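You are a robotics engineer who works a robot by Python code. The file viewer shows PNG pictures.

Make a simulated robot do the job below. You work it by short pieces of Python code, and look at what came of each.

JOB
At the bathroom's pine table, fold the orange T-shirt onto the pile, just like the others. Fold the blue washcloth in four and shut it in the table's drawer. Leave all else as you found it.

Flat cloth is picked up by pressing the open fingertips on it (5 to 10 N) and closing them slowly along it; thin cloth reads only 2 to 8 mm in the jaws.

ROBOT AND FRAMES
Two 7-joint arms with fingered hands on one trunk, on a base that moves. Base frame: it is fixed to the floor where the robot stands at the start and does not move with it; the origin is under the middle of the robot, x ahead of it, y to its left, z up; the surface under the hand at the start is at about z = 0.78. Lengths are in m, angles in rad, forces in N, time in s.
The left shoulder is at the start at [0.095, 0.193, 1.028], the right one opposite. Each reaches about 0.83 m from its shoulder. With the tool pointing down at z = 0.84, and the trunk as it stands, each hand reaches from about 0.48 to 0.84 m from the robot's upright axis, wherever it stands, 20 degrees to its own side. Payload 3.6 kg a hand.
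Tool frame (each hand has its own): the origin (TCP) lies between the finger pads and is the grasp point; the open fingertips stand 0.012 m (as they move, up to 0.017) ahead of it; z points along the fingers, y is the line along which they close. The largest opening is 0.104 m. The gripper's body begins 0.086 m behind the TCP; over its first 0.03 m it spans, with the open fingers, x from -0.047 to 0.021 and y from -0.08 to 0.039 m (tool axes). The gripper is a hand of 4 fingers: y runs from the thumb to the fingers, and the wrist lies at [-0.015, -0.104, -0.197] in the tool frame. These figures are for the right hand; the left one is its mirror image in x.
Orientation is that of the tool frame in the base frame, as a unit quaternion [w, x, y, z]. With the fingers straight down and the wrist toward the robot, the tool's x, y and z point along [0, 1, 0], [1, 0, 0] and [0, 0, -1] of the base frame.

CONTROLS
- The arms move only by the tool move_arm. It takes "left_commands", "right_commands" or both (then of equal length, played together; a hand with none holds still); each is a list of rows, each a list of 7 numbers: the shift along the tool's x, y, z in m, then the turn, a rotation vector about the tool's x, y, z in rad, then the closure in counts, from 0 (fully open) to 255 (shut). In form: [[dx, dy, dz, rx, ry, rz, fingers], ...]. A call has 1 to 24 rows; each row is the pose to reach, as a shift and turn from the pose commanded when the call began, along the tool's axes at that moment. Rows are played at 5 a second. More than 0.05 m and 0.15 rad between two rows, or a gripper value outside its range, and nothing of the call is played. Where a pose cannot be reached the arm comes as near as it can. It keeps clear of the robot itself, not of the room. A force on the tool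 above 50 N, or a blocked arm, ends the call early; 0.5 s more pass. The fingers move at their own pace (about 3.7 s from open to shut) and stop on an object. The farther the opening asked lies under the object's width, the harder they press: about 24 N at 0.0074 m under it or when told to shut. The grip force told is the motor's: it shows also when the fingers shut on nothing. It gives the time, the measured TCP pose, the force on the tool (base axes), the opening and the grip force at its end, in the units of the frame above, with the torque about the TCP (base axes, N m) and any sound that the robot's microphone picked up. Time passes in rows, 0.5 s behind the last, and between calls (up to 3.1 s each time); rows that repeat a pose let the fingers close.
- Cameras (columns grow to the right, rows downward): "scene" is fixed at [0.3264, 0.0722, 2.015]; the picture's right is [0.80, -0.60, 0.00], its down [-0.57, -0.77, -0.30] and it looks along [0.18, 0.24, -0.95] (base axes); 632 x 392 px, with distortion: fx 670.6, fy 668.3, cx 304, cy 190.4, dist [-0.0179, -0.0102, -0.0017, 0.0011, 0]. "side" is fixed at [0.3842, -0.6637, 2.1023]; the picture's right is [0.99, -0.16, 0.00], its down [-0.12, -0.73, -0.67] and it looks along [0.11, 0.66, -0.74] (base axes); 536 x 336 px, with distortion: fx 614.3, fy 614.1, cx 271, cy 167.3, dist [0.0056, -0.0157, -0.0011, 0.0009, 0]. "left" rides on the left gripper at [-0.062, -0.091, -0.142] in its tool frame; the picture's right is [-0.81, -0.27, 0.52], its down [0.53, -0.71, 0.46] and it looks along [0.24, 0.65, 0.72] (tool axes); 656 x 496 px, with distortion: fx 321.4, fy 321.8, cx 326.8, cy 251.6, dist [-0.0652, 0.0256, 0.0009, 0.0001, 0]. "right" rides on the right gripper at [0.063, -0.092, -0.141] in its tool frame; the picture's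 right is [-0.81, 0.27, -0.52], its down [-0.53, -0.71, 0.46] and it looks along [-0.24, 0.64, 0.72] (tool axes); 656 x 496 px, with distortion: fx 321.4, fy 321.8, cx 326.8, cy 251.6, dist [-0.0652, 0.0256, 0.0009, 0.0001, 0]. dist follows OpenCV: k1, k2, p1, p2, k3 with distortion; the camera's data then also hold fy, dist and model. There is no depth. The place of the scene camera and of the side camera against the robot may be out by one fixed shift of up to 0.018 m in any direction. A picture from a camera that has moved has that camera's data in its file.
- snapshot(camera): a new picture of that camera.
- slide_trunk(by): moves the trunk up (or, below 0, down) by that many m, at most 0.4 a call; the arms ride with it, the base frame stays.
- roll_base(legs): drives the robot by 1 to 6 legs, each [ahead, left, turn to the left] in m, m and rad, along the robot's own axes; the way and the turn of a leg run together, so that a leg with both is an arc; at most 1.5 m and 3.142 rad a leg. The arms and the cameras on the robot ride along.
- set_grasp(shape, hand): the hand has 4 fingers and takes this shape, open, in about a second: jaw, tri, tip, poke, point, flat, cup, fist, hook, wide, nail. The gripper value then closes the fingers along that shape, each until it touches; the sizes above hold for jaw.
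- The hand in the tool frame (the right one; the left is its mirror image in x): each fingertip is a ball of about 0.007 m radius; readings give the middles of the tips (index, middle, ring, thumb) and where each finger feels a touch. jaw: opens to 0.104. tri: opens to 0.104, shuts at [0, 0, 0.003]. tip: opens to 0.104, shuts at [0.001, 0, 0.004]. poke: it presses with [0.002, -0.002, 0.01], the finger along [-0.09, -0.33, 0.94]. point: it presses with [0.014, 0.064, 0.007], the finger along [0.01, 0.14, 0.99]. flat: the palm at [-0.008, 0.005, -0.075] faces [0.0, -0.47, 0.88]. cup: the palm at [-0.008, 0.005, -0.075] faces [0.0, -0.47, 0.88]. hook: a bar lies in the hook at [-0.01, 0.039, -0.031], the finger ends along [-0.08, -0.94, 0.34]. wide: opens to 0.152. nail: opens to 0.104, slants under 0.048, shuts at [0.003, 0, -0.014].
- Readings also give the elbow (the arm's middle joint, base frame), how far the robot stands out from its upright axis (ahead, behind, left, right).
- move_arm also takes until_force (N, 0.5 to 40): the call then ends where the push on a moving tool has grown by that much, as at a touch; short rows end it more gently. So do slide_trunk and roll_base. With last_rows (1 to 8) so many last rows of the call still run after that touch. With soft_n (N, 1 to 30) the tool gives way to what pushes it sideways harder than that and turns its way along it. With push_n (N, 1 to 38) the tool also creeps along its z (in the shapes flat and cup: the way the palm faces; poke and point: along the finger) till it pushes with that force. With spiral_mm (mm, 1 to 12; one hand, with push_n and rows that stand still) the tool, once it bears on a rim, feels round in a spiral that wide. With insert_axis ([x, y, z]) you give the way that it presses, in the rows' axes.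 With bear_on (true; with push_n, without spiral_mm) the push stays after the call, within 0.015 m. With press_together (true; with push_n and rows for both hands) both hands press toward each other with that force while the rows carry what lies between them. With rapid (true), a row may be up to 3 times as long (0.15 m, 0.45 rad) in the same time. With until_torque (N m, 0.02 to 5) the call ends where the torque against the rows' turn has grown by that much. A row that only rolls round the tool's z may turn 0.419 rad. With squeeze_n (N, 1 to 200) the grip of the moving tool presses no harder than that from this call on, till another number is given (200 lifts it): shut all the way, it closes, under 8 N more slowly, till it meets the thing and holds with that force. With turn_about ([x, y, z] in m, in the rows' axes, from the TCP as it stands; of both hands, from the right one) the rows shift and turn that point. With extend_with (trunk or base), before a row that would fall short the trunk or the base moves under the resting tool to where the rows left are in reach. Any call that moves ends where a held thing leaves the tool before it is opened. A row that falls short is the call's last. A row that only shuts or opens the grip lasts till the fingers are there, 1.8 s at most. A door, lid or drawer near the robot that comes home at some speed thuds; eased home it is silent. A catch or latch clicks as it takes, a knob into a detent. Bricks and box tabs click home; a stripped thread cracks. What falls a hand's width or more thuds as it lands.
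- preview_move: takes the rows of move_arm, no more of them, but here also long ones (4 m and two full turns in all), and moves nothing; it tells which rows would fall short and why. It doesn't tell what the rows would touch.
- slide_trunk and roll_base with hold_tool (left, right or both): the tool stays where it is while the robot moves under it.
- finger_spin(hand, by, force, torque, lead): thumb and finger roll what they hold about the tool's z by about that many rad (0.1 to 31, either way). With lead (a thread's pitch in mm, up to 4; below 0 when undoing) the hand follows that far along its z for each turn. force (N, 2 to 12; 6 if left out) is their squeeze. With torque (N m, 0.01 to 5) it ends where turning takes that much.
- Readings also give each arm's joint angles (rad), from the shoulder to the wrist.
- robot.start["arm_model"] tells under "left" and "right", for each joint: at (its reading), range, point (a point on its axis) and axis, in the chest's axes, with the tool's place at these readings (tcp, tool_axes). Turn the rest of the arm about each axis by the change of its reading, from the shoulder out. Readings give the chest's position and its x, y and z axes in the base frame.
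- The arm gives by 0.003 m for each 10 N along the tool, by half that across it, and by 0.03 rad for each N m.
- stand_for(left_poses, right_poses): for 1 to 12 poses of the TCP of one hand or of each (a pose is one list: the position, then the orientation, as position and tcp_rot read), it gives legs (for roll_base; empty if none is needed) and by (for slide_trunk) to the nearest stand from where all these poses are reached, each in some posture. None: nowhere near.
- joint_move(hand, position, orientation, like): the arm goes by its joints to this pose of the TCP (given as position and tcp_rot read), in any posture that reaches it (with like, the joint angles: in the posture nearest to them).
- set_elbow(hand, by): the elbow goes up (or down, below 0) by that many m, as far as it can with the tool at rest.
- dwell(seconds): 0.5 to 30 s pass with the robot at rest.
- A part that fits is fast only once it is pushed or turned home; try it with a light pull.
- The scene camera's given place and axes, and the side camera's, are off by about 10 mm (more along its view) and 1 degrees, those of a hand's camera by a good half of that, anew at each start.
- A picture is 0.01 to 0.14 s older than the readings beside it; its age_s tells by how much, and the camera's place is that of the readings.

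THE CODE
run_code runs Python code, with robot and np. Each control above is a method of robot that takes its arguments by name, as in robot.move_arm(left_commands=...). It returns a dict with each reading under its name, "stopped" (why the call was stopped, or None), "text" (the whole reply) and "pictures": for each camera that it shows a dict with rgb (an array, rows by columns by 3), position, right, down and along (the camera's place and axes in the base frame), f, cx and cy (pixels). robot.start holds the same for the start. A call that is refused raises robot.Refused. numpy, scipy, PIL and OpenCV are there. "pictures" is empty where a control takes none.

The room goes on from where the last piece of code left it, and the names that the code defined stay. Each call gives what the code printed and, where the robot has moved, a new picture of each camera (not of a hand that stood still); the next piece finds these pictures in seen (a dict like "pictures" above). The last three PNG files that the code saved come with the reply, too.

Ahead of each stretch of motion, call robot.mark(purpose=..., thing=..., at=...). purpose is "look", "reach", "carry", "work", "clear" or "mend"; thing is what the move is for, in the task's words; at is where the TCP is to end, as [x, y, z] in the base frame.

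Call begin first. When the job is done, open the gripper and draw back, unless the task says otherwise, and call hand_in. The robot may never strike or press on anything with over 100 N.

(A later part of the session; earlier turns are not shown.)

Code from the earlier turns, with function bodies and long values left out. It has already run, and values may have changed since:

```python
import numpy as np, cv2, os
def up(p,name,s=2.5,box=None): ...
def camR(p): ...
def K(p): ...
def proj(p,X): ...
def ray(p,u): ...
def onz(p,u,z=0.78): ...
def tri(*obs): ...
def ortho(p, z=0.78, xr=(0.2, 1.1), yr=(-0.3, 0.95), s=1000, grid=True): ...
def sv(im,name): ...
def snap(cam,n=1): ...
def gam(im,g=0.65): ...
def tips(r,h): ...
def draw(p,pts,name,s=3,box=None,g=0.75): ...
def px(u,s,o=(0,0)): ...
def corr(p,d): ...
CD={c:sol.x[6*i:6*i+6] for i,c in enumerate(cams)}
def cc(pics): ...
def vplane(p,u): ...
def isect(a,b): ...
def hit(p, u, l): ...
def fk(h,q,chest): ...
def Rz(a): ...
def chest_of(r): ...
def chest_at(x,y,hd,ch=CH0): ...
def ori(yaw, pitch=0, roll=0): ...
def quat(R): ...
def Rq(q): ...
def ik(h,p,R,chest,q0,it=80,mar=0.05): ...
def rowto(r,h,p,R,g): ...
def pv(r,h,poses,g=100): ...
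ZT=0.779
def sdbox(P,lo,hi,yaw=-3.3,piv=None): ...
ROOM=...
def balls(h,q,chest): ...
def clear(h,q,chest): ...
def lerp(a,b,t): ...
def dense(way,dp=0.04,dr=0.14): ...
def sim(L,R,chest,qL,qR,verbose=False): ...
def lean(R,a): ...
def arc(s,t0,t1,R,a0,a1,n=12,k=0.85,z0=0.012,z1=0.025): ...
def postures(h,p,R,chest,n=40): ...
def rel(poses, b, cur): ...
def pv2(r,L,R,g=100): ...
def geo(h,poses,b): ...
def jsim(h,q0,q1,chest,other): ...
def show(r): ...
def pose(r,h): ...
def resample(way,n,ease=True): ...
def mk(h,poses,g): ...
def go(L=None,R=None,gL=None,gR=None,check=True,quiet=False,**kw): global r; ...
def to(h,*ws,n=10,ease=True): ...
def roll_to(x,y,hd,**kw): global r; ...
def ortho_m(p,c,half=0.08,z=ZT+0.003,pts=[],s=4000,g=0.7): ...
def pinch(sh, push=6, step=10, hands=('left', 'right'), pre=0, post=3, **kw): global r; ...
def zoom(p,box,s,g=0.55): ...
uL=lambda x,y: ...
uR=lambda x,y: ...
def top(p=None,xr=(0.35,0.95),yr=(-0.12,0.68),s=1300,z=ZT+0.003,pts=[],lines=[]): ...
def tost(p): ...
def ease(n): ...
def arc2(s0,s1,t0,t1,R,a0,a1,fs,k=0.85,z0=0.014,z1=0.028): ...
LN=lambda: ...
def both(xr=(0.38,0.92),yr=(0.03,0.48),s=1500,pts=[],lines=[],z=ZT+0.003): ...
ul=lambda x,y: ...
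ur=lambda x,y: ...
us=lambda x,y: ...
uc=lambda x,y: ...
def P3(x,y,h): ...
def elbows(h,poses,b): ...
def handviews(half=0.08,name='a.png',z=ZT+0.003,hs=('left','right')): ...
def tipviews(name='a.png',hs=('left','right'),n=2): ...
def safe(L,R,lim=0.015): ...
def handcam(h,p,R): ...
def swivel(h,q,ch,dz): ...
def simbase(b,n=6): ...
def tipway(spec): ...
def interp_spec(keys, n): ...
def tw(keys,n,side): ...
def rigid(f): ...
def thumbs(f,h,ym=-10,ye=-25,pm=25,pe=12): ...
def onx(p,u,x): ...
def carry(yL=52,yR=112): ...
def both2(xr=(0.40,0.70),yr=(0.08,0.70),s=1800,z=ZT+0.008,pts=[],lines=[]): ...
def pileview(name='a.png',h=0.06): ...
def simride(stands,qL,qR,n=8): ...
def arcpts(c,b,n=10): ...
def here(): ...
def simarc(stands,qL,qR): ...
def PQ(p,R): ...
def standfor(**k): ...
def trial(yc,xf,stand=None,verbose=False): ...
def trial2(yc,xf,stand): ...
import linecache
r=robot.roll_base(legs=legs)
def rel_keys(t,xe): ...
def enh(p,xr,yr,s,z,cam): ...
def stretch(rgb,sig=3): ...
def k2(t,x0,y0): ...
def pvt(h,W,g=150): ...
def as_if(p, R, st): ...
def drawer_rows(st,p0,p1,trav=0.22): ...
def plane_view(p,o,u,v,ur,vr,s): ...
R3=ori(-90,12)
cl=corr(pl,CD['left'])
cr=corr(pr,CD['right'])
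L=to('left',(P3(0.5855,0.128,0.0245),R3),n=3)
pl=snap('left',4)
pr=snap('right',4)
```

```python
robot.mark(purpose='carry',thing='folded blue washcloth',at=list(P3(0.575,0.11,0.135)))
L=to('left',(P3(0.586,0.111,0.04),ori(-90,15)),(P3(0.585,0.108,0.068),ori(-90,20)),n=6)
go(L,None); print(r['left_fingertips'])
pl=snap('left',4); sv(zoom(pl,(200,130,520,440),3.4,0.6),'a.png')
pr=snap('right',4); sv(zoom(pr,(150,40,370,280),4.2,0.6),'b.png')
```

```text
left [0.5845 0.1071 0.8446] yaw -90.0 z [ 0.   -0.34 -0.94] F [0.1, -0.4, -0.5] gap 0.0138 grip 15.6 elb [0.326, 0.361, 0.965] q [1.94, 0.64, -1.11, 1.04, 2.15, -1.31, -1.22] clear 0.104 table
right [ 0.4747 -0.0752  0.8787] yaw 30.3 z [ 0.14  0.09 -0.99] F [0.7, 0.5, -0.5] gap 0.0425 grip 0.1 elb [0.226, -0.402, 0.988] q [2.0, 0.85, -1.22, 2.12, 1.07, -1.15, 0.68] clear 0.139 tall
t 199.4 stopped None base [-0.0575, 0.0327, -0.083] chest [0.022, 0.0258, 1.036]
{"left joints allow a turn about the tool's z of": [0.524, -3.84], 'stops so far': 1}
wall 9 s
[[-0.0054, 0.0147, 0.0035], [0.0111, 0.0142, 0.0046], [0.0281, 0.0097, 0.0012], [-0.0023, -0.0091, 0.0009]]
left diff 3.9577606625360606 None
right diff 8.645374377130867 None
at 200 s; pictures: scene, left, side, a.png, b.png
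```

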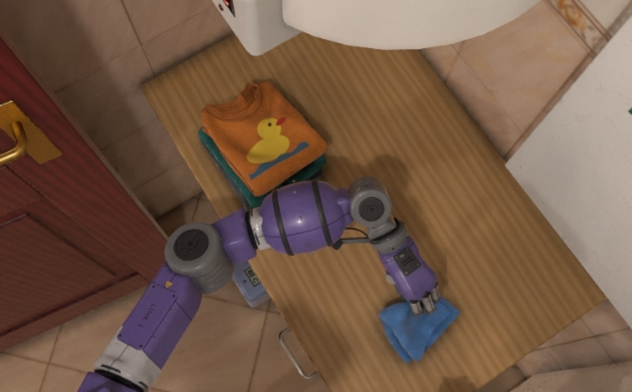

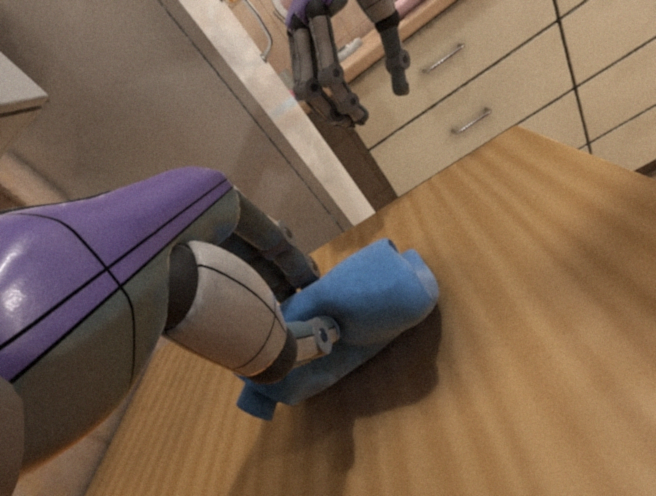

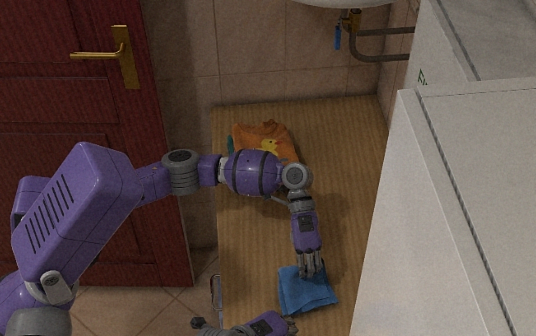

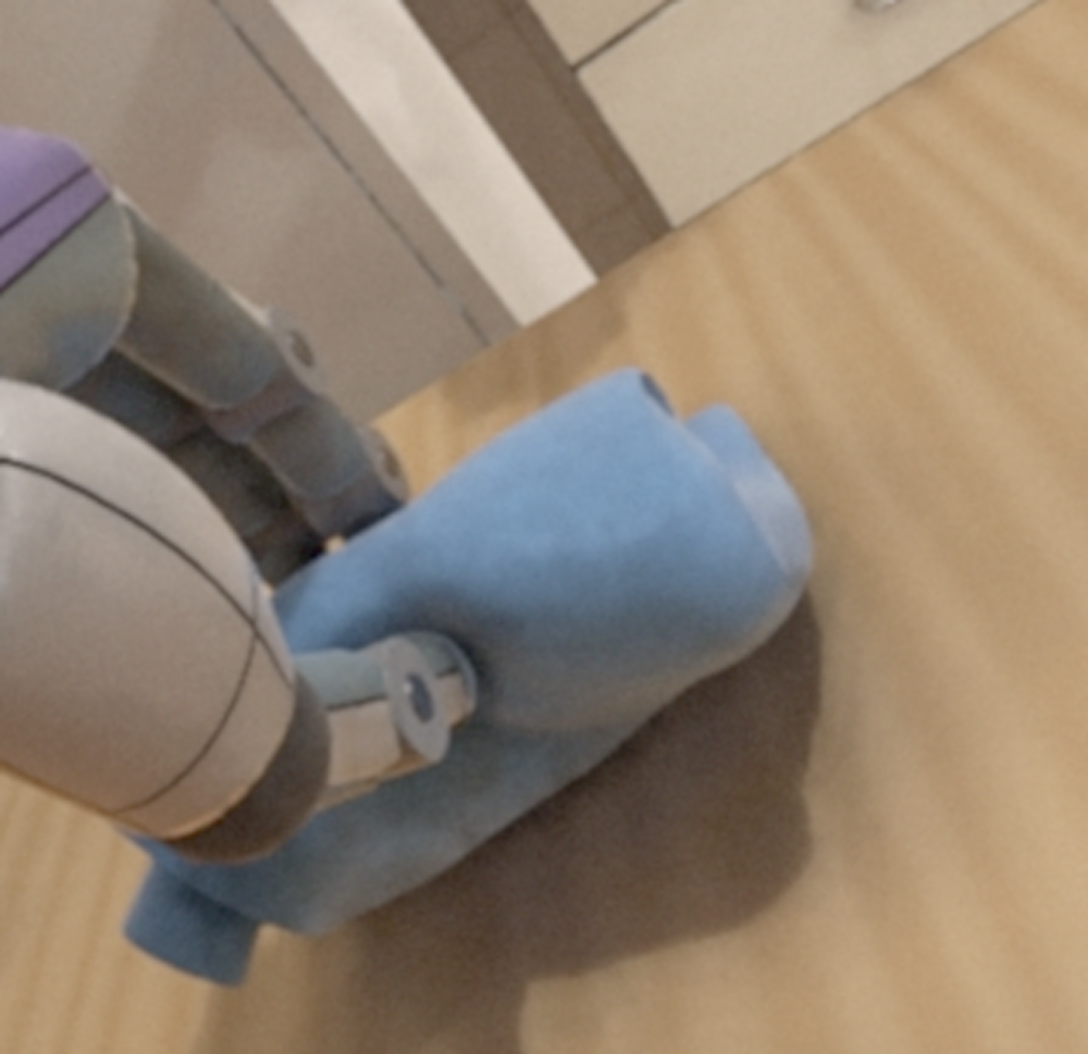

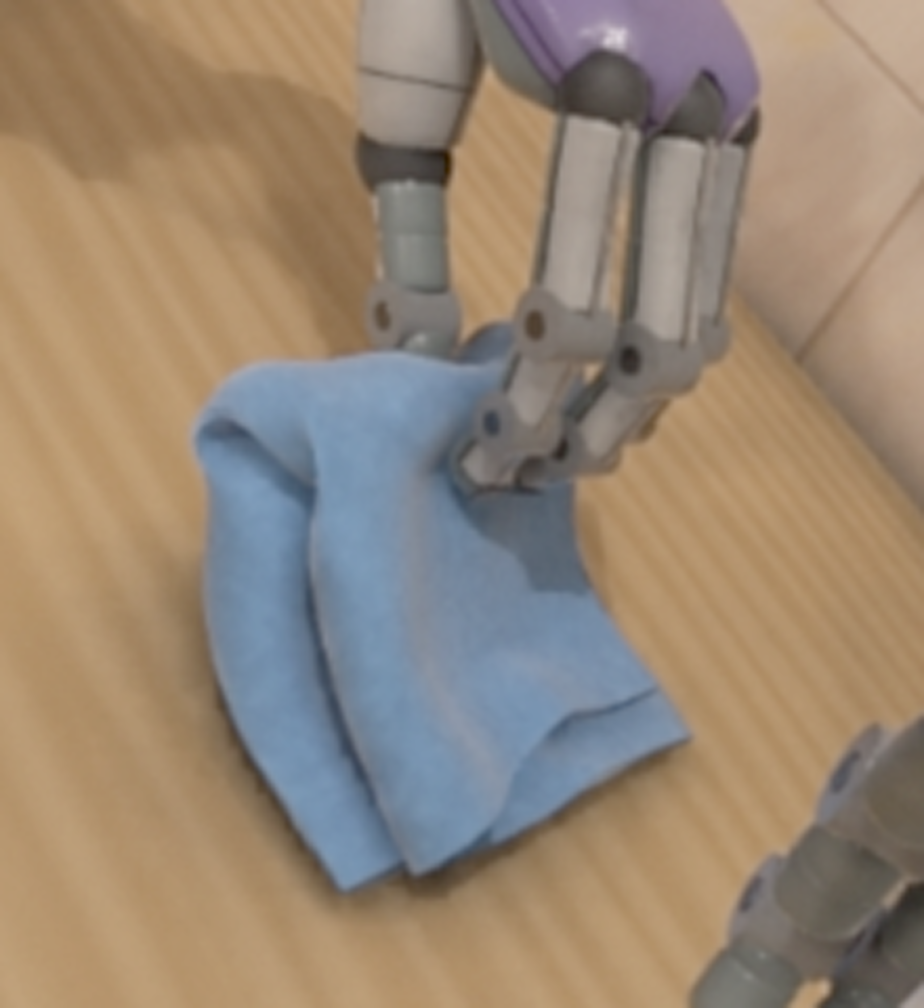

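```python
L=to('left',(P3(0.58,0.108,0.11),ori(-90,27)),(P3(0.572,0.12,0.15),ori(-90,32)),n=7)
safe(L,None)
go(L,None); print(r['left_fingertips'])
pl=snap('left',4); sv(zoom(pl,(200,130,520,496),3,0.6),'a.png')
pr=snap('right',4); sv(zoom(pr,(110,0,370,240),4,0.6),'b.png')
ps=snap('side',6); sv(zoom(ps,(250,200,360,320),8,0.6),'c.png')
```

```text
{'errL': 0, 'errR': 0, 'room': (0.106, 'left heater', 6), 'arms': np.float64(0.221)}
left [0.5725 0.121  0.9282] yaw -89.9 z [ 0.   -0.53 -0.85] F [0.0, -0.2, -0.5] gap 0.0133 grip 15.8 elb [0.314, 0.384, 0.975] q [1.94, 0.73, -0.98, 1.1, 2.31, -1.35, -1.19] clear 0.107 heater
right [ 0.4748 -0.0753  0.8786] yaw 30.3 z [ 0.14  0.09 -0.99] F [0.6, 0.6, -0.3] gap 0.0425 grip 0.2 elb [0.226, -0.402, 0.988] q [2.0, 0.85, -1.22, 2.12, 1.07, -1.14, 0.68] clear 0.139 tall
t 201.4 stopped None base [-0.0575, 0.0327, -0.083] chest [0.022, 0.0259, 1.0367]
{"left joints allow a turn about the tool's z of": [0.698, -3.84], 'stops so far': 1}
wall 11 s
[[-0.0054, 0.0147, 0.0035], [0.0111, 0.0142, 0.0046], [0.0283, 0.0095, 0.0011], [-0.0034, -0.007, 0.001]]
left diff 4.226609624967217 None
right diff 3.0778586414896405 None
side diff 2.9971385631366974 None
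at 202 s; pictures: scene, left, side, a.png, b.png, c.png
```

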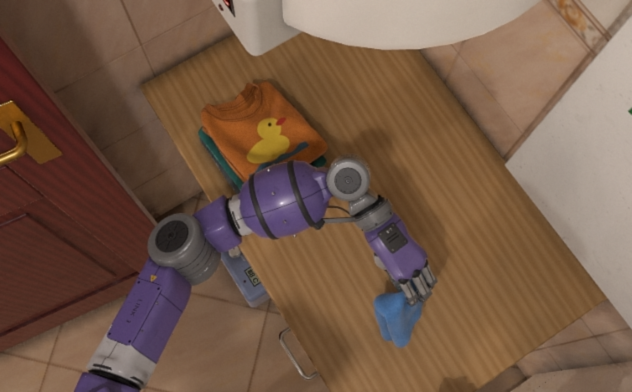

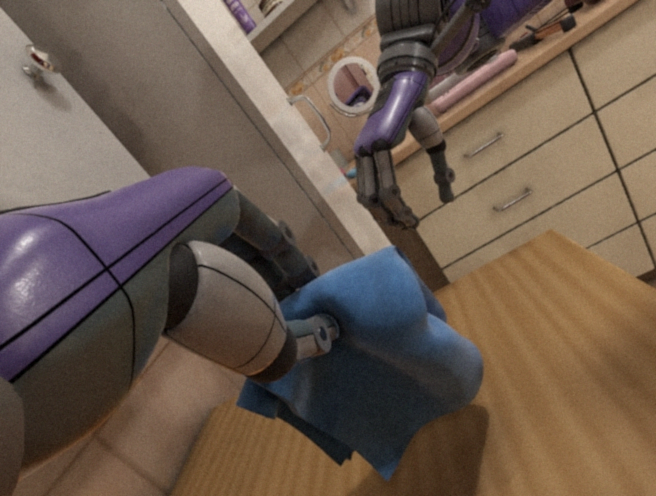

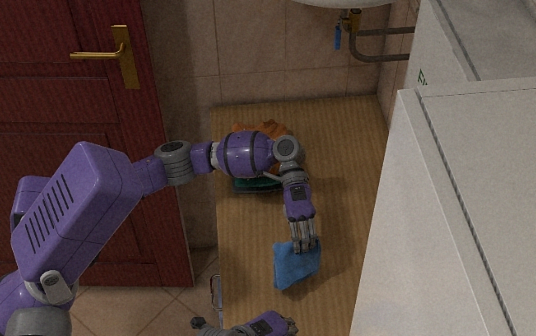

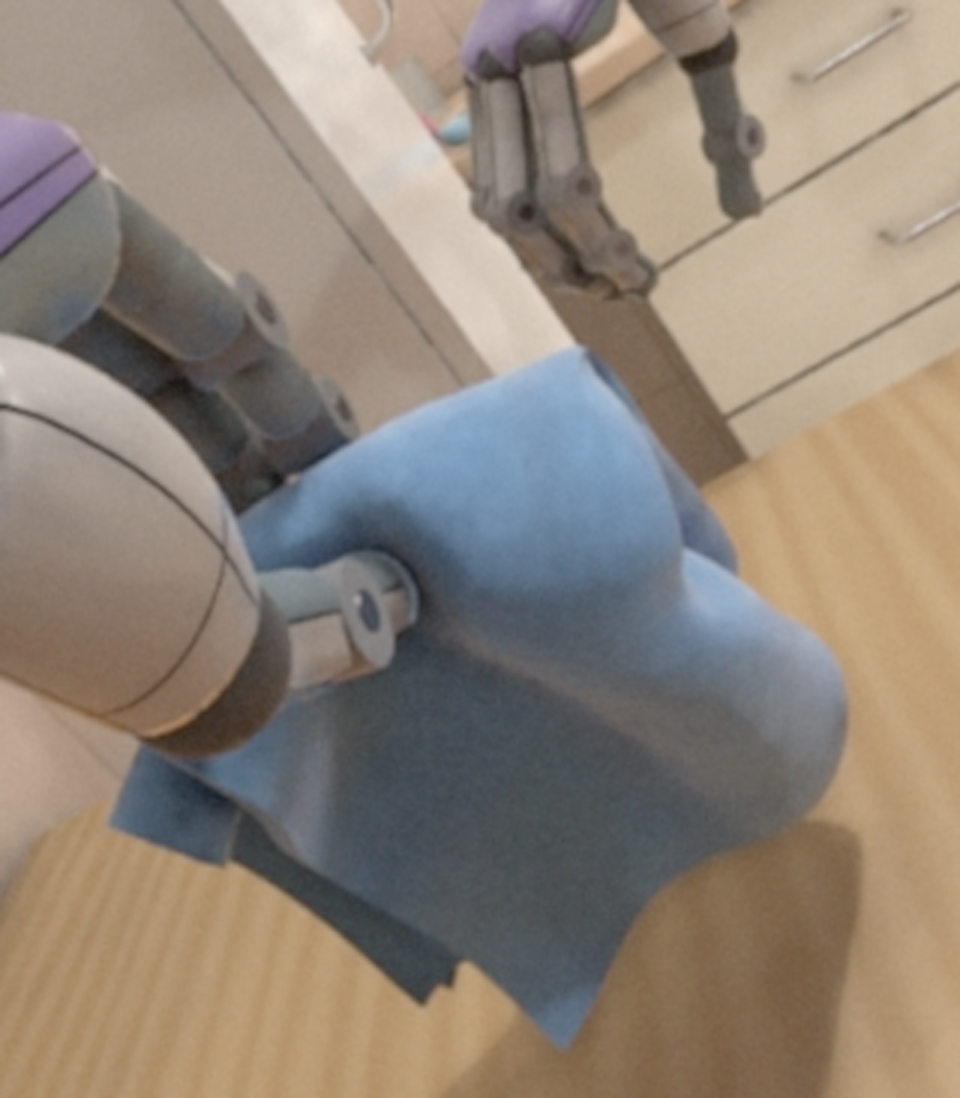

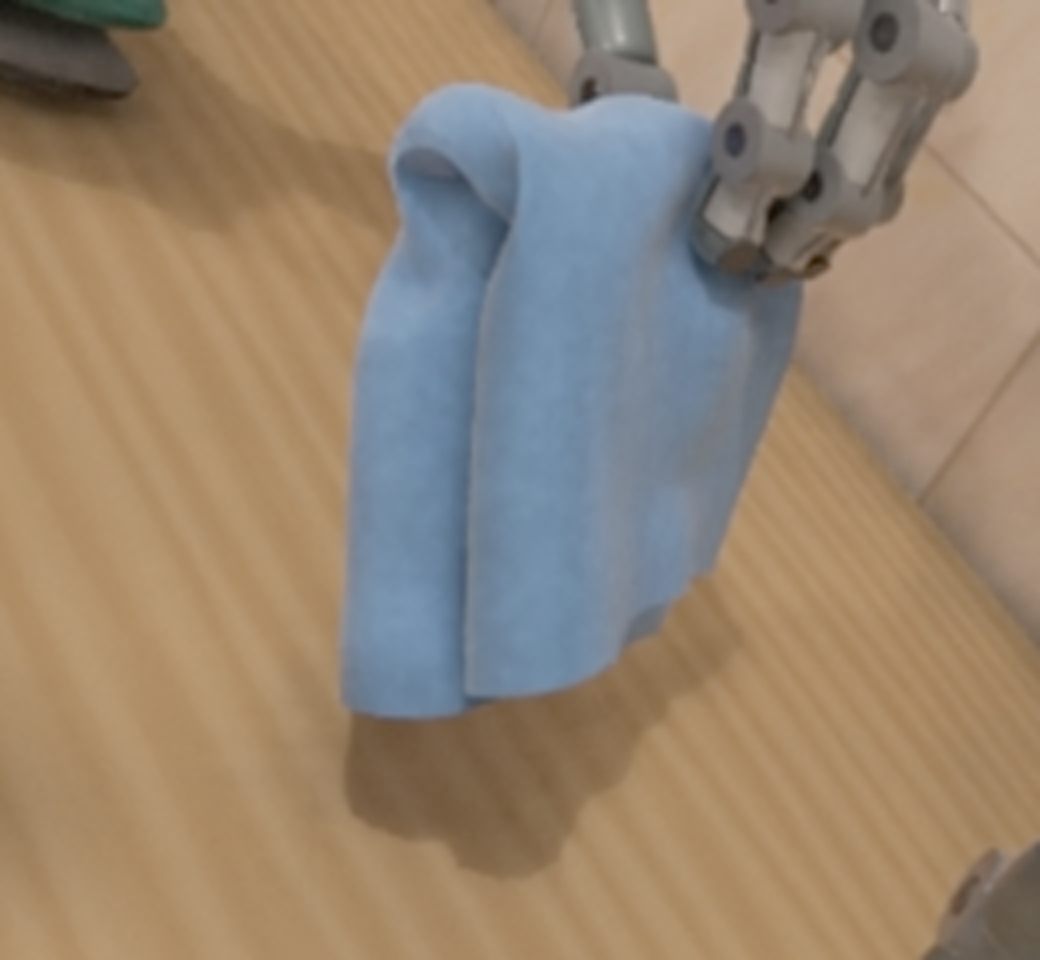

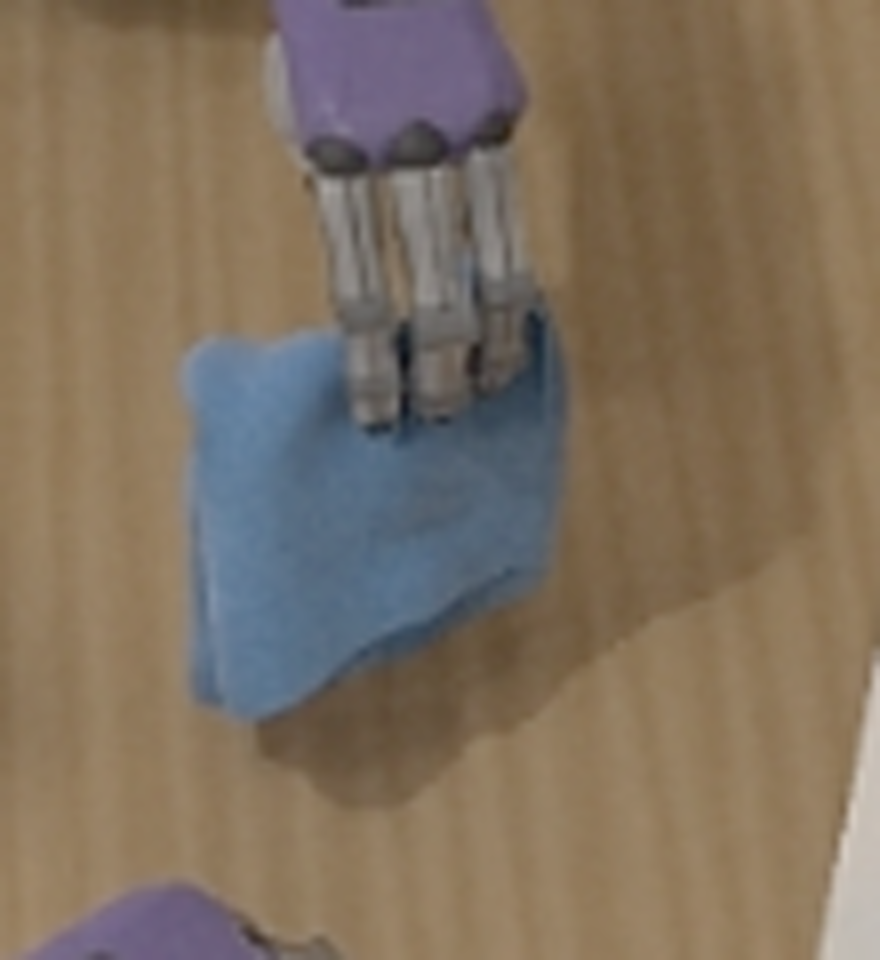

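```python
qL=np.array(r['left_joint angles']); qR=np.array(r['right_joint angles'])
ST=(-0.19,0.11,-10)
w,legs=simarc([ST],qL,qR); print(w,legs)
ch=chest_at(*ST); print(fk('left',qL,ch)[0],fk('right',qR,ch)[0])
assert w[0]>0.03
robot.mark(purpose='carry',thing='folded blue washcloth: step back for the drawer',at=[float(v) for v in fk('left',qL,ch)[0]])
r=robot.roll_base(legs=legs); show(r)
```

```text
(0.1, 'left heater', [-0.11, 0.06, -6.85]) [[-0.14137855197357893, 0.059666417736639214, -0.09153292519943294]]
[0.4471 0.1405 0.9334] [ 0.3323 -0.046   0.8837]
left [0.4446 0.1412 0.9286] yaw -95.2 z [-0.04 -0.53 -0.85] F [0.0, 0.3, -0.2] gap 0.0132 grip 15.6 elb [0.211, 0.427, 0.975] q [1.94, 0.72, -0.98, 1.1, 2.31, -1.35, -1.19] clear 0.118 heater
right [ 0.3298 -0.0448  0.8793] yaw 25.1 z [ 0.15  0.07 -0.99] F [0.5, 0.8, -0.5] gap 0.0425 grip 0.1 elb [0.053, -0.348, 0.988] q [2.0, 0.85, -1.22, 2.12, 1.07, -1.15, 0.68] clear 0.159 table
t 203.3 stopped None base [-0.191, 0.1121, -0.178] chest [-0.1123, 0.097, 1.0367]
{'stops so far': 1}
at 203 s; pictures: scene, right, left, side
```

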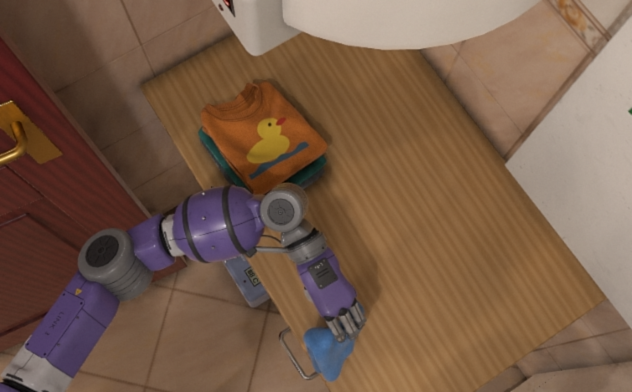

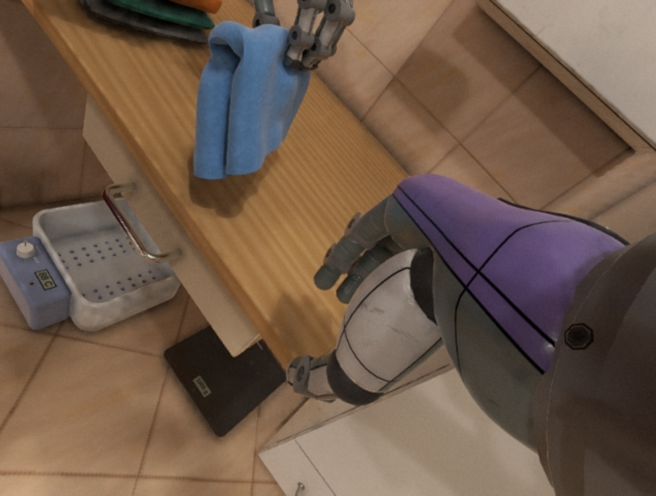

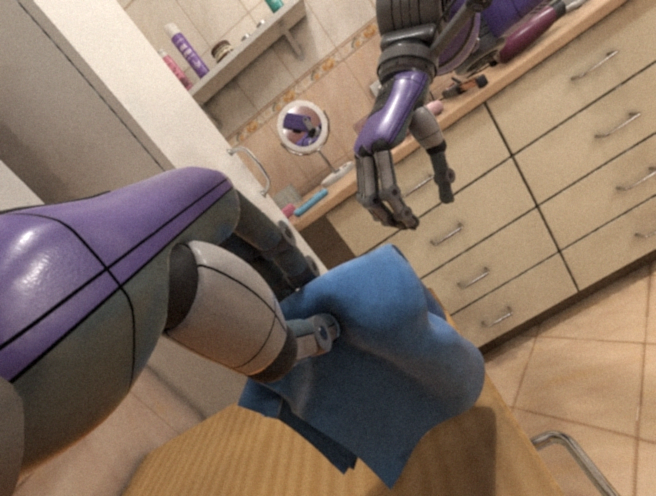

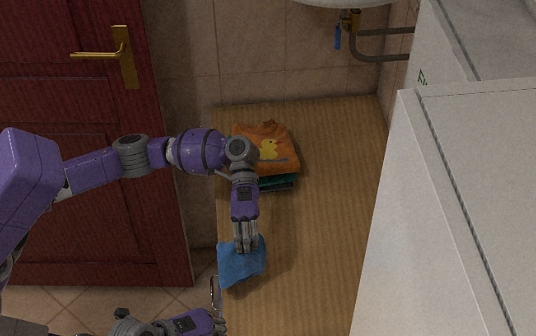

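```python
pl=snap('left',3); pr=snap('right',4); cl=corr(pl,CD['left']); cr=corr(pr,CD['right'])
sv(zoom(pr,(60,80,300,380),4,0.6,),'a.png')
def mark_pts(p,Ps,box,s):
    im=zoom(p,box,s,0.6).copy()
    for u in proj(p,np.array(Ps)): cv2.circle(im,(int((u[0]+0.5-box[0])*s),int((u[1]+0.5-box[1])*s)),5,(0,255,0),1)
    return im
Ps=[[0.3676,0.207,0.7097],[0.3622,0.1141,0.7079],[0.3638,0.15,0.708],[0.3638,0.15,0.696]]
sv(np.concatenate([mark_pts(cr,Ps,(80,160,210,290),6),mark_pts(cl,Ps,(510,366,640,496),6)],1),'b.png')
```

```text
left diff 3.476245943154996 None
right diff 3.947739435811697 None
at 205 s; pictures: a.png, b.png
```

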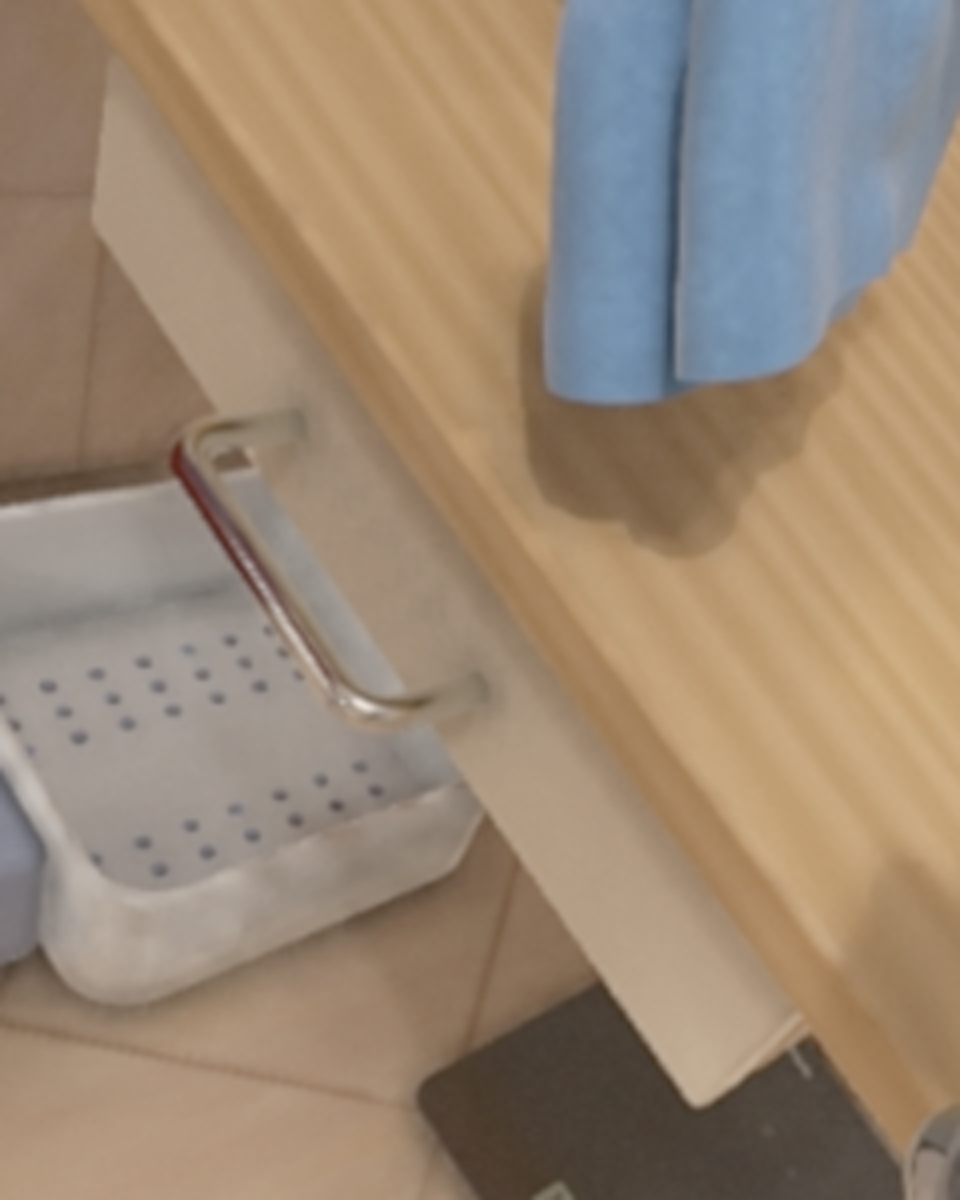

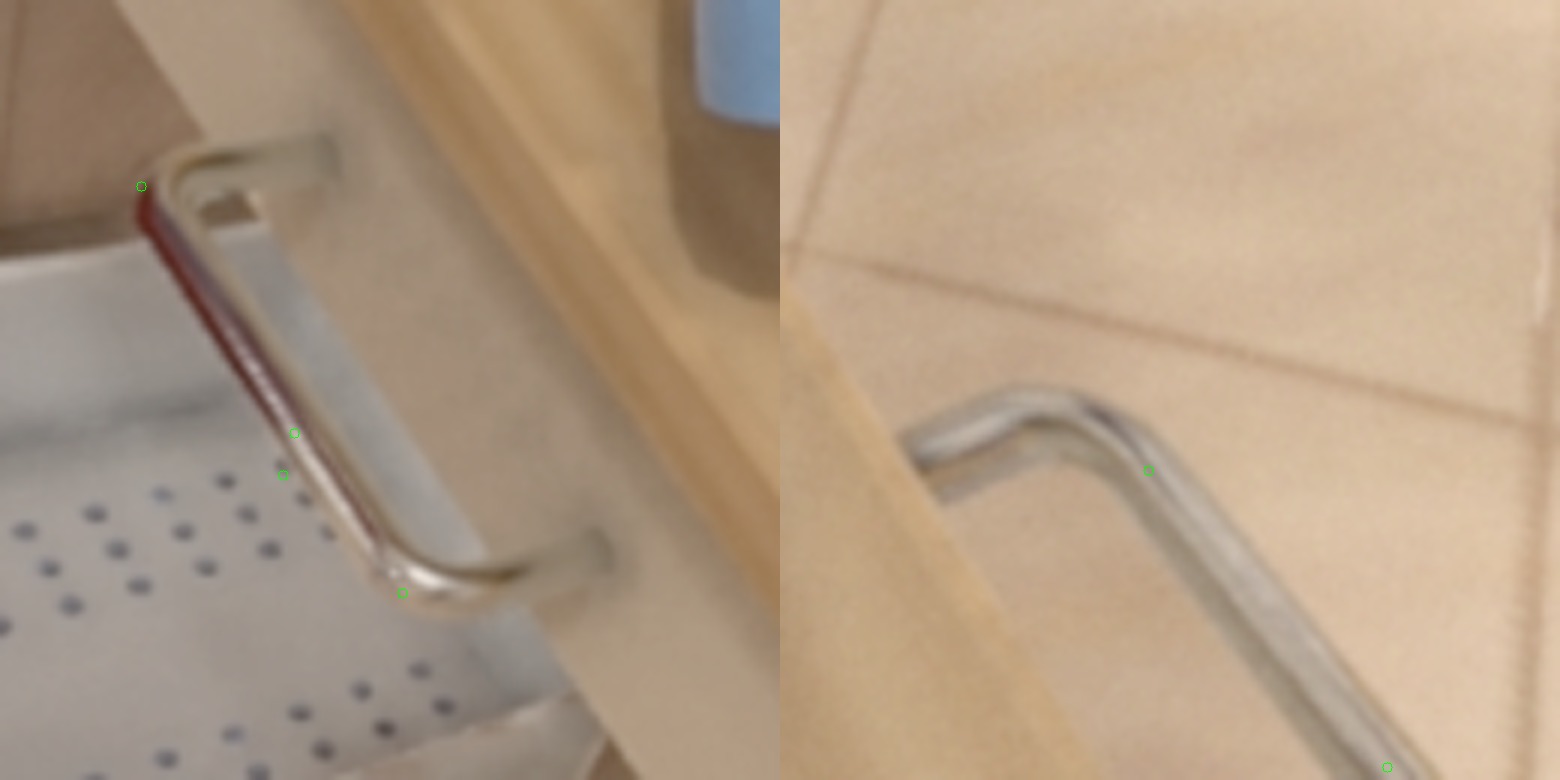

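```python
def ray(p,u): 
    a=np.array(p['position']); b=onz(p,u,0.5)[0]; return a,(b-a)/np.linalg.norm(b-a)
def plane(p,u1,u2):
    a,d1=ray(p,u1); _,d2=ray(p,u2); n=np.cross(d1,d2); n/=np.linalg.norm(n); return n,n@a
n1,c1=plane(cr,(107,195.3),(143.7,252)); n2,c2=plane(cl,(571.2,447.2),(612,493.8))
for y in(0.13,0.16,0.19):
    xz=np.linalg.solve([[n1[0],n1[2]],[n2[0],n2[2]]],[c1-n1[1]*y,c2-n2[1]*y]); print(y,xz.round(4))
for z in(0.70,0.705,0.71):
    print(z,[onz(cr,u,z)[0].round(3).tolist() for u in[(107,195.3),(143.7,252),(135.3,185.8),(180.8,251.5)]])
# drawer front corners on the plane through the feet
f1=onz(cr,(135.3,185.8),0.703)[0]; f2=onz(cr,(180.8,251.5),0.703)[0]; nn=np.cross(f1-f2,[0,0,1]); nn/=np.linalg.norm(nn); print(nn)
for nm,u in[('bottom left',(60+93/4,80+215/4)),('bottom right',(60+697/4,80+1105/4)),('top left vis',(60+108/4,80+55/4)),('top right vis',(60+800/4,80+1012/4))]:
    a,d=ray(cr,u); print(nm,(a+d*((f1-a)@nn)/(d@nn)).round(3))
for u in[(60+130/4,80+5/4),(60+930/4,80+1090/4)]: print('table top edge',onz(cr,u,ZT)[0].round(3))
```

```text
Traceback (most recent call last):
  File "code122", line 2, in ray
    a=np.array(p['position']); b=onz(p,u,0.5)[0]; return a,(b-a)/np.linalg.norm(b-a)
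                                 ~~~^^^^^^^^^
  File "code2", line 20, in onz
    d=ray(p,u); t=(z-p['position'][2])/d[:,2]
  File "code122", line 2, in ray
    a=np.array(p['position']); b=onz(p,u,0.5)[0]; return a,(b-a)/np.linalg.norm(b-a)
                                 ~~~^^^^^^^^^
  File "code2", line 20, in onz
    d=ray(p,u); t=(z-p['position'][2])/d[:,2]
RecursionError: maximum recursion depth exceeded
at 205 s; pictures: none, as the robot has not moved
```

```python
src=''.join(linecache.cache['code2'][2]); i=src.index('def ray('); j=src.index('def ',i+4); exec(src[i:j]); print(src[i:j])
def ray1(p,u): 
    a=np.array(p['position']); b=onz(p,u,0.5)[0]; return a,(b-a)/np.linalg.norm(b-a)
def plane(p,u1,u2):
    a,d1=ray1(p,u1); _,d2=ray1(p,u2); n=np.cross(d1,d2); n/=np.linalg.norm(n); return n,n@a
n1,c1=plane(cr,(107,195.3),(143.7,252)); n2,c2=plane(cl,(571.2,447.2),(612,493.8))
for y in(0.13,0.16,0.19):
    xz=np.linalg.solve([[n1[0],n1[2]],[n2[0],n2[2]]],[c1-n1[1]*y,c2-n2[1]*y]); print(y,xz.round(4))
for z in(0.70,0.705,0.71):
    print(z,[onz(cr,u,z)[0].round(3).tolist() for u in[(107,195.3),(143.7,252),(135.3,185.8),(180.8,251.5)]])
f1=onz(cr,(135.3,185.8),0.703)[0]; f2=onz(cr,(180.8,251.5),0.703)[0]; nn=np.cross(f1-f2,[0,0,1]); nn/=np.linalg.norm(nn); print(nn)
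for nm,u in[('bottom left',(60+93/4,80+215/4)),('bottom right',(60+697/4,80+1105/4)),('top left vis',(60+108/4,80+55/4)),('top right vis',(60+800/4,80+1012/4))]:
    a,d=ray1(cr,u); print(nm,(a+d*((f1-a)@nn)/(d@nn)).round(3))
for u in[(60+130/4,80+5/4),(60+930/4,80+1090/4)]: print('table top edge',onz(cr,u,ZT)[0].round(3))
```

```text
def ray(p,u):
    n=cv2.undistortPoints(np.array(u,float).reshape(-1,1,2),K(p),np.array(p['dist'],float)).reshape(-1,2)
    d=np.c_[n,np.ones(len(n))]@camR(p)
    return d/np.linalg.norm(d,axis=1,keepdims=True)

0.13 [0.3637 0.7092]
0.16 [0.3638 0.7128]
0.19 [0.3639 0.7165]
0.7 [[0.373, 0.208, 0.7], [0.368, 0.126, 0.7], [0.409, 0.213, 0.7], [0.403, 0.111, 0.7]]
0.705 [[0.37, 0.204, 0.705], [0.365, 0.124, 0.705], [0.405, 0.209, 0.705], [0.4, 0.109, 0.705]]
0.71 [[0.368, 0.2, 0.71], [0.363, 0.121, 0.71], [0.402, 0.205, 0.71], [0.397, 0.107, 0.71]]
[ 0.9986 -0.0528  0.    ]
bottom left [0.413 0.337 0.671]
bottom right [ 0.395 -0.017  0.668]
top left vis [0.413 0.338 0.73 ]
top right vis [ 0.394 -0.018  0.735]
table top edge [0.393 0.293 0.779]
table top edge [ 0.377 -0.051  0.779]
at 205 s; pictures: none, as the robot has not moved
```

```python
HB=np.array([0.3655,0.161,0.709]); ud=np.array([-np.cos(np.radians(3.2)),np.sin(np.radians(3.2)),0])
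for p0,p1 in[(62,62),(62,45),(62,35)]:
    Rh=ori(-3.2,p0); G0=HB+Rh[:,2]*0.005
    A=to('right',(np.array([0.305,0.08,0.80]),ori(8,38)),(G0-Rh[:,2]*0.06,Rh),(G0-Rh[:,2]*0.03,Rh),n=12)
    Pw=[(G0,Rh)]+[(G0+ud*0.24*f,ori(-3.2,p0+(p1-p0)*f)) for f in np.linspace(0,1,9)[1:]]
    print(p0,p1,pvt('right',A+Pw))
    tb=ROOM.pop('table'); w,_,_=sim(None,A+Pw,chest_of(r),r['left_joint angles'],r['right_joint angles'],p1==45); ROOM['table']=tb; print(w)
```

```text
62 62 every row is in reach
{'errL': 0, 'errR': 0, 'room': (np.float64(0.118), 'left heater', 0), 'arms': np.float64(0.194)}
62 45 every row is in reach
0  heater 0.118 r e0.000 elb[ 0.05 -0.34  0.98] q[ 2.   0.8 -1.2  2.2  0.9 -1.1  0.8] tall 0.290 arms 0.233
1  heater 0.118 r e0.000 elb[ 0.06 -0.34  0.97] q[ 1.9  0.8 -1.3  2.2  0.8 -1.2  0.9] tall 0.307 arms 0.227
2  heater 0.118 r e0.000 elb[ 0.07 -0.33  0.95] q[ 1.9  0.8 -1.3  2.3  0.5 -1.2  1.1] tall 0.327 arms 0.221
3  heater 0.118 r e0.000 elb[ 0.07 -0.31  0.92] q[ 1.8  0.7 -1.3  2.3  0.3 -1.3  1.2] tall 0.351 arms 0.218
4  heater 0.118 r e0.000 elb[ 0.08 -0.28  0.89] q[ 1.7  0.6 -1.4  2.3 -0.  -1.4  1.3] tall 0.377 arms 0.217
5  heater 0.118 r e0.000 elb[ 0.08 -0.25  0.85] q[ 1.6  0.5 -1.5  2.3 -0.3 -1.5  1.3] tall 0.405 arms 0.202
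6  heater 0.118 r e0.000 elb[ 0.08 -0.22  0.83] q[ 1.5  0.4 -1.6  2.2 -0.5 -1.5  1.4] tall 0.424 arms 0.198
7  heater 0.118 r e0.000 elb[ 0.08 -0.19  0.81] q[ 1.4  0.3 -1.6  2.  -0.7 -1.6  1.5] door 0.430 arms 0.194
8  heater 0.118 r e0.000 elb[ 0.07 -0.16  0.8 ] q[ 1.4  0.2 -1.7  1.9 -0.9 -1.6  1.5] door 0.403 arms 0.194
9  heater 0.118 r e0.000 elb[ 0.07 -0.13  0.79] q[ 1.4  0.1 -1.7  1.7 -1.  -1.6  1.6] door 0.379 arms 0.201
10  heater 0.118 r e0.000 elb[ 0.07 -0.12  0.78] q[ 1.4  0.1 -1.7  1.6 -1.  -1.6  1.7] door 0.369 arms 0.210
11  heater 0.118 r e0.000 elb[ 0.07 -0.12  0.79] q[ 1.4  0.1 -1.7  1.6 -1.  -1.6  1.7] door 0.367 arms 0.218
12  heater 0.118 r e0.000 elb[ 0.08 -0.11  0.79] q[ 1.4  0.  -1.7  1.4 -1.  -1.5  1.8] door 0.364 arms 0.234
13  heater 0.118 r e0.000 elb[ 0.07 -0.12  0.78] q[ 1.3  0.1 -1.7  1.5 -1.  -1.5  1.7] door 0.368 arms 0.222
14  heater 0.118 r e0.000 elb[ 0.06 -0.12  0.78] q[ 1.3  0.1 -1.7  1.6 -1.  -1.6  1.7] door 0.371 arms 0.213
15  heater 0.118 r e0.000 elb[ 0.05 -0.12  0.77] q[ 1.3  0.1 -1.8  1.7 -1.  -1.7  1.6] door 0.375 arms 0.200
16  heater 0.118 r e0.000 elb[ 0.04 -0.12  0.76] q[ 1.2  0.1 -1.8  1.8 -1.  -1.7  1.6] door 0.378 arms 0.190
17  heater 0.118 r e0.000 elb[ 0.03 -0.12  0.76] q[ 1.2  0.1 -1.8  1.9 -1.  -1.8  1.5] door 0.382 arms 0.182
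18  heater 0.118 r e0.000 elb[ 0.02 -0.12  0.75] q[ 1.2  0.1 -1.9  1.9 -1.1 -1.8  1.5] door 0.385 arms 0.170
19  heater 0.118 r e0.000 elb[ 0.   -0.11  0.74] q[ 1.1  0.1 -1.9  2.  -1.1 -1.9  1.4] door 0.389 arms 0.161
20  heater 0.118 r e0.000 elb[-0.01 -0.11  0.74] q[ 1.1  0.1 -1.9  2.  -1.1 -1.9  1.4] door 0.392 arms 0.154
{'errL': 0, 'errR': 0, 'room': (np.float64(0.118), 'left heater', 0), 'arms': np.float64(0.154)}
62 35 every row is in reach
{'errL': 0, 'errR': 0, 'room': (np.float64(0.118), 'left heater', 0), 'arms': np.float64(0.125)}
at 205 s; pictures: scene, side
```

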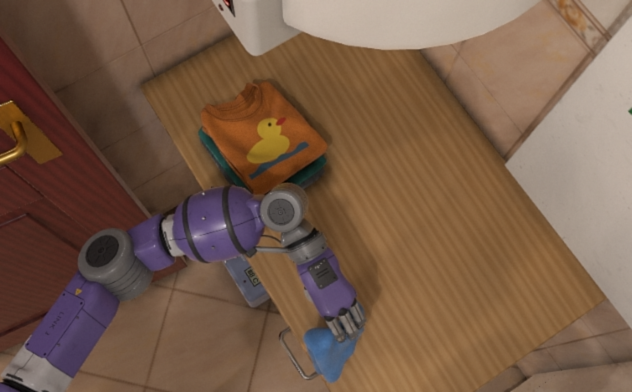

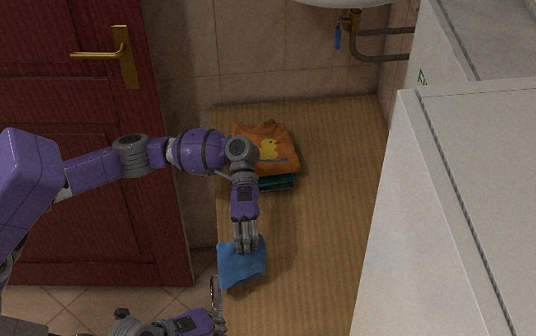

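```python
Rh=ori(-3.2,60); G0=HB+Rh[:,2]*0.005
A=to('right',(np.array([0.305,0.08,0.80]),ori(8,38)),(G0-Rh[:,2]*0.055,Rh),(G0-Rh[:,2]*0.028,Rh),n=13)
robot.mark(purpose='reach',thing="the table's drawer, its handle",at=[float(v) for v in G0])
go(None,A,None,[155,162,170,178]+[185]*9)
print(tips(r,'right').round(4))
pr=snap('right',4); cr=corr(pr,CD['right'])
sv(mark_pts(cr,[HB+[-0.056*d*-1,d,0] for d in(-0.04,-0.02,0,0.02,0.035)],(180,170,440,420),4),'a.png')
ps=snap('side',6); sv(zoom(ps,(160,230,260,330),8,0.6),'c.png')
```

```text
left [0.4445 0.1412 0.9284] yaw -95.1 z [-0.05 -0.53 -0.85] F [0.4, -0.2, -0.2] gap 0.0132 grip 15.8 elb [0.211, 0.427, 0.975] q [1.95, 0.73, -0.98, 1.1, 2.31, -1.35, -1.19] clear 0.118 heater
right [0.3451 0.1621 0.7204] yaw -2.9 z [ 0.87 -0.05 -0.5 ] F [0.0, 0.7, 0.2] gap 0.0268 grip 0.1 elb [0.074, -0.12, 0.788] q [1.37, 0.06, -1.71, 1.57, -0.98, -1.54, 1.71] clear 0.091 table
t 208.4 stopped None base [-0.1915, 0.1124, -0.178] chest [-0.1123, 0.0971, 1.0364]
{"right joints allow a turn about the tool's z of": [1.745, -2.443], 'stops so far': 1}
wall 19 s
[[0.3584 0.1678 0.7362]
 [0.3593 0.1512 0.7376]
 [0.3553 0.133  0.7391]
 [0.3365 0.1626 0.6995]]
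right diff 2.9149230428796225 None
side diff 3.001917495854063 None
at 208 s; pictures: scene, right, side, a.png, c.png
```

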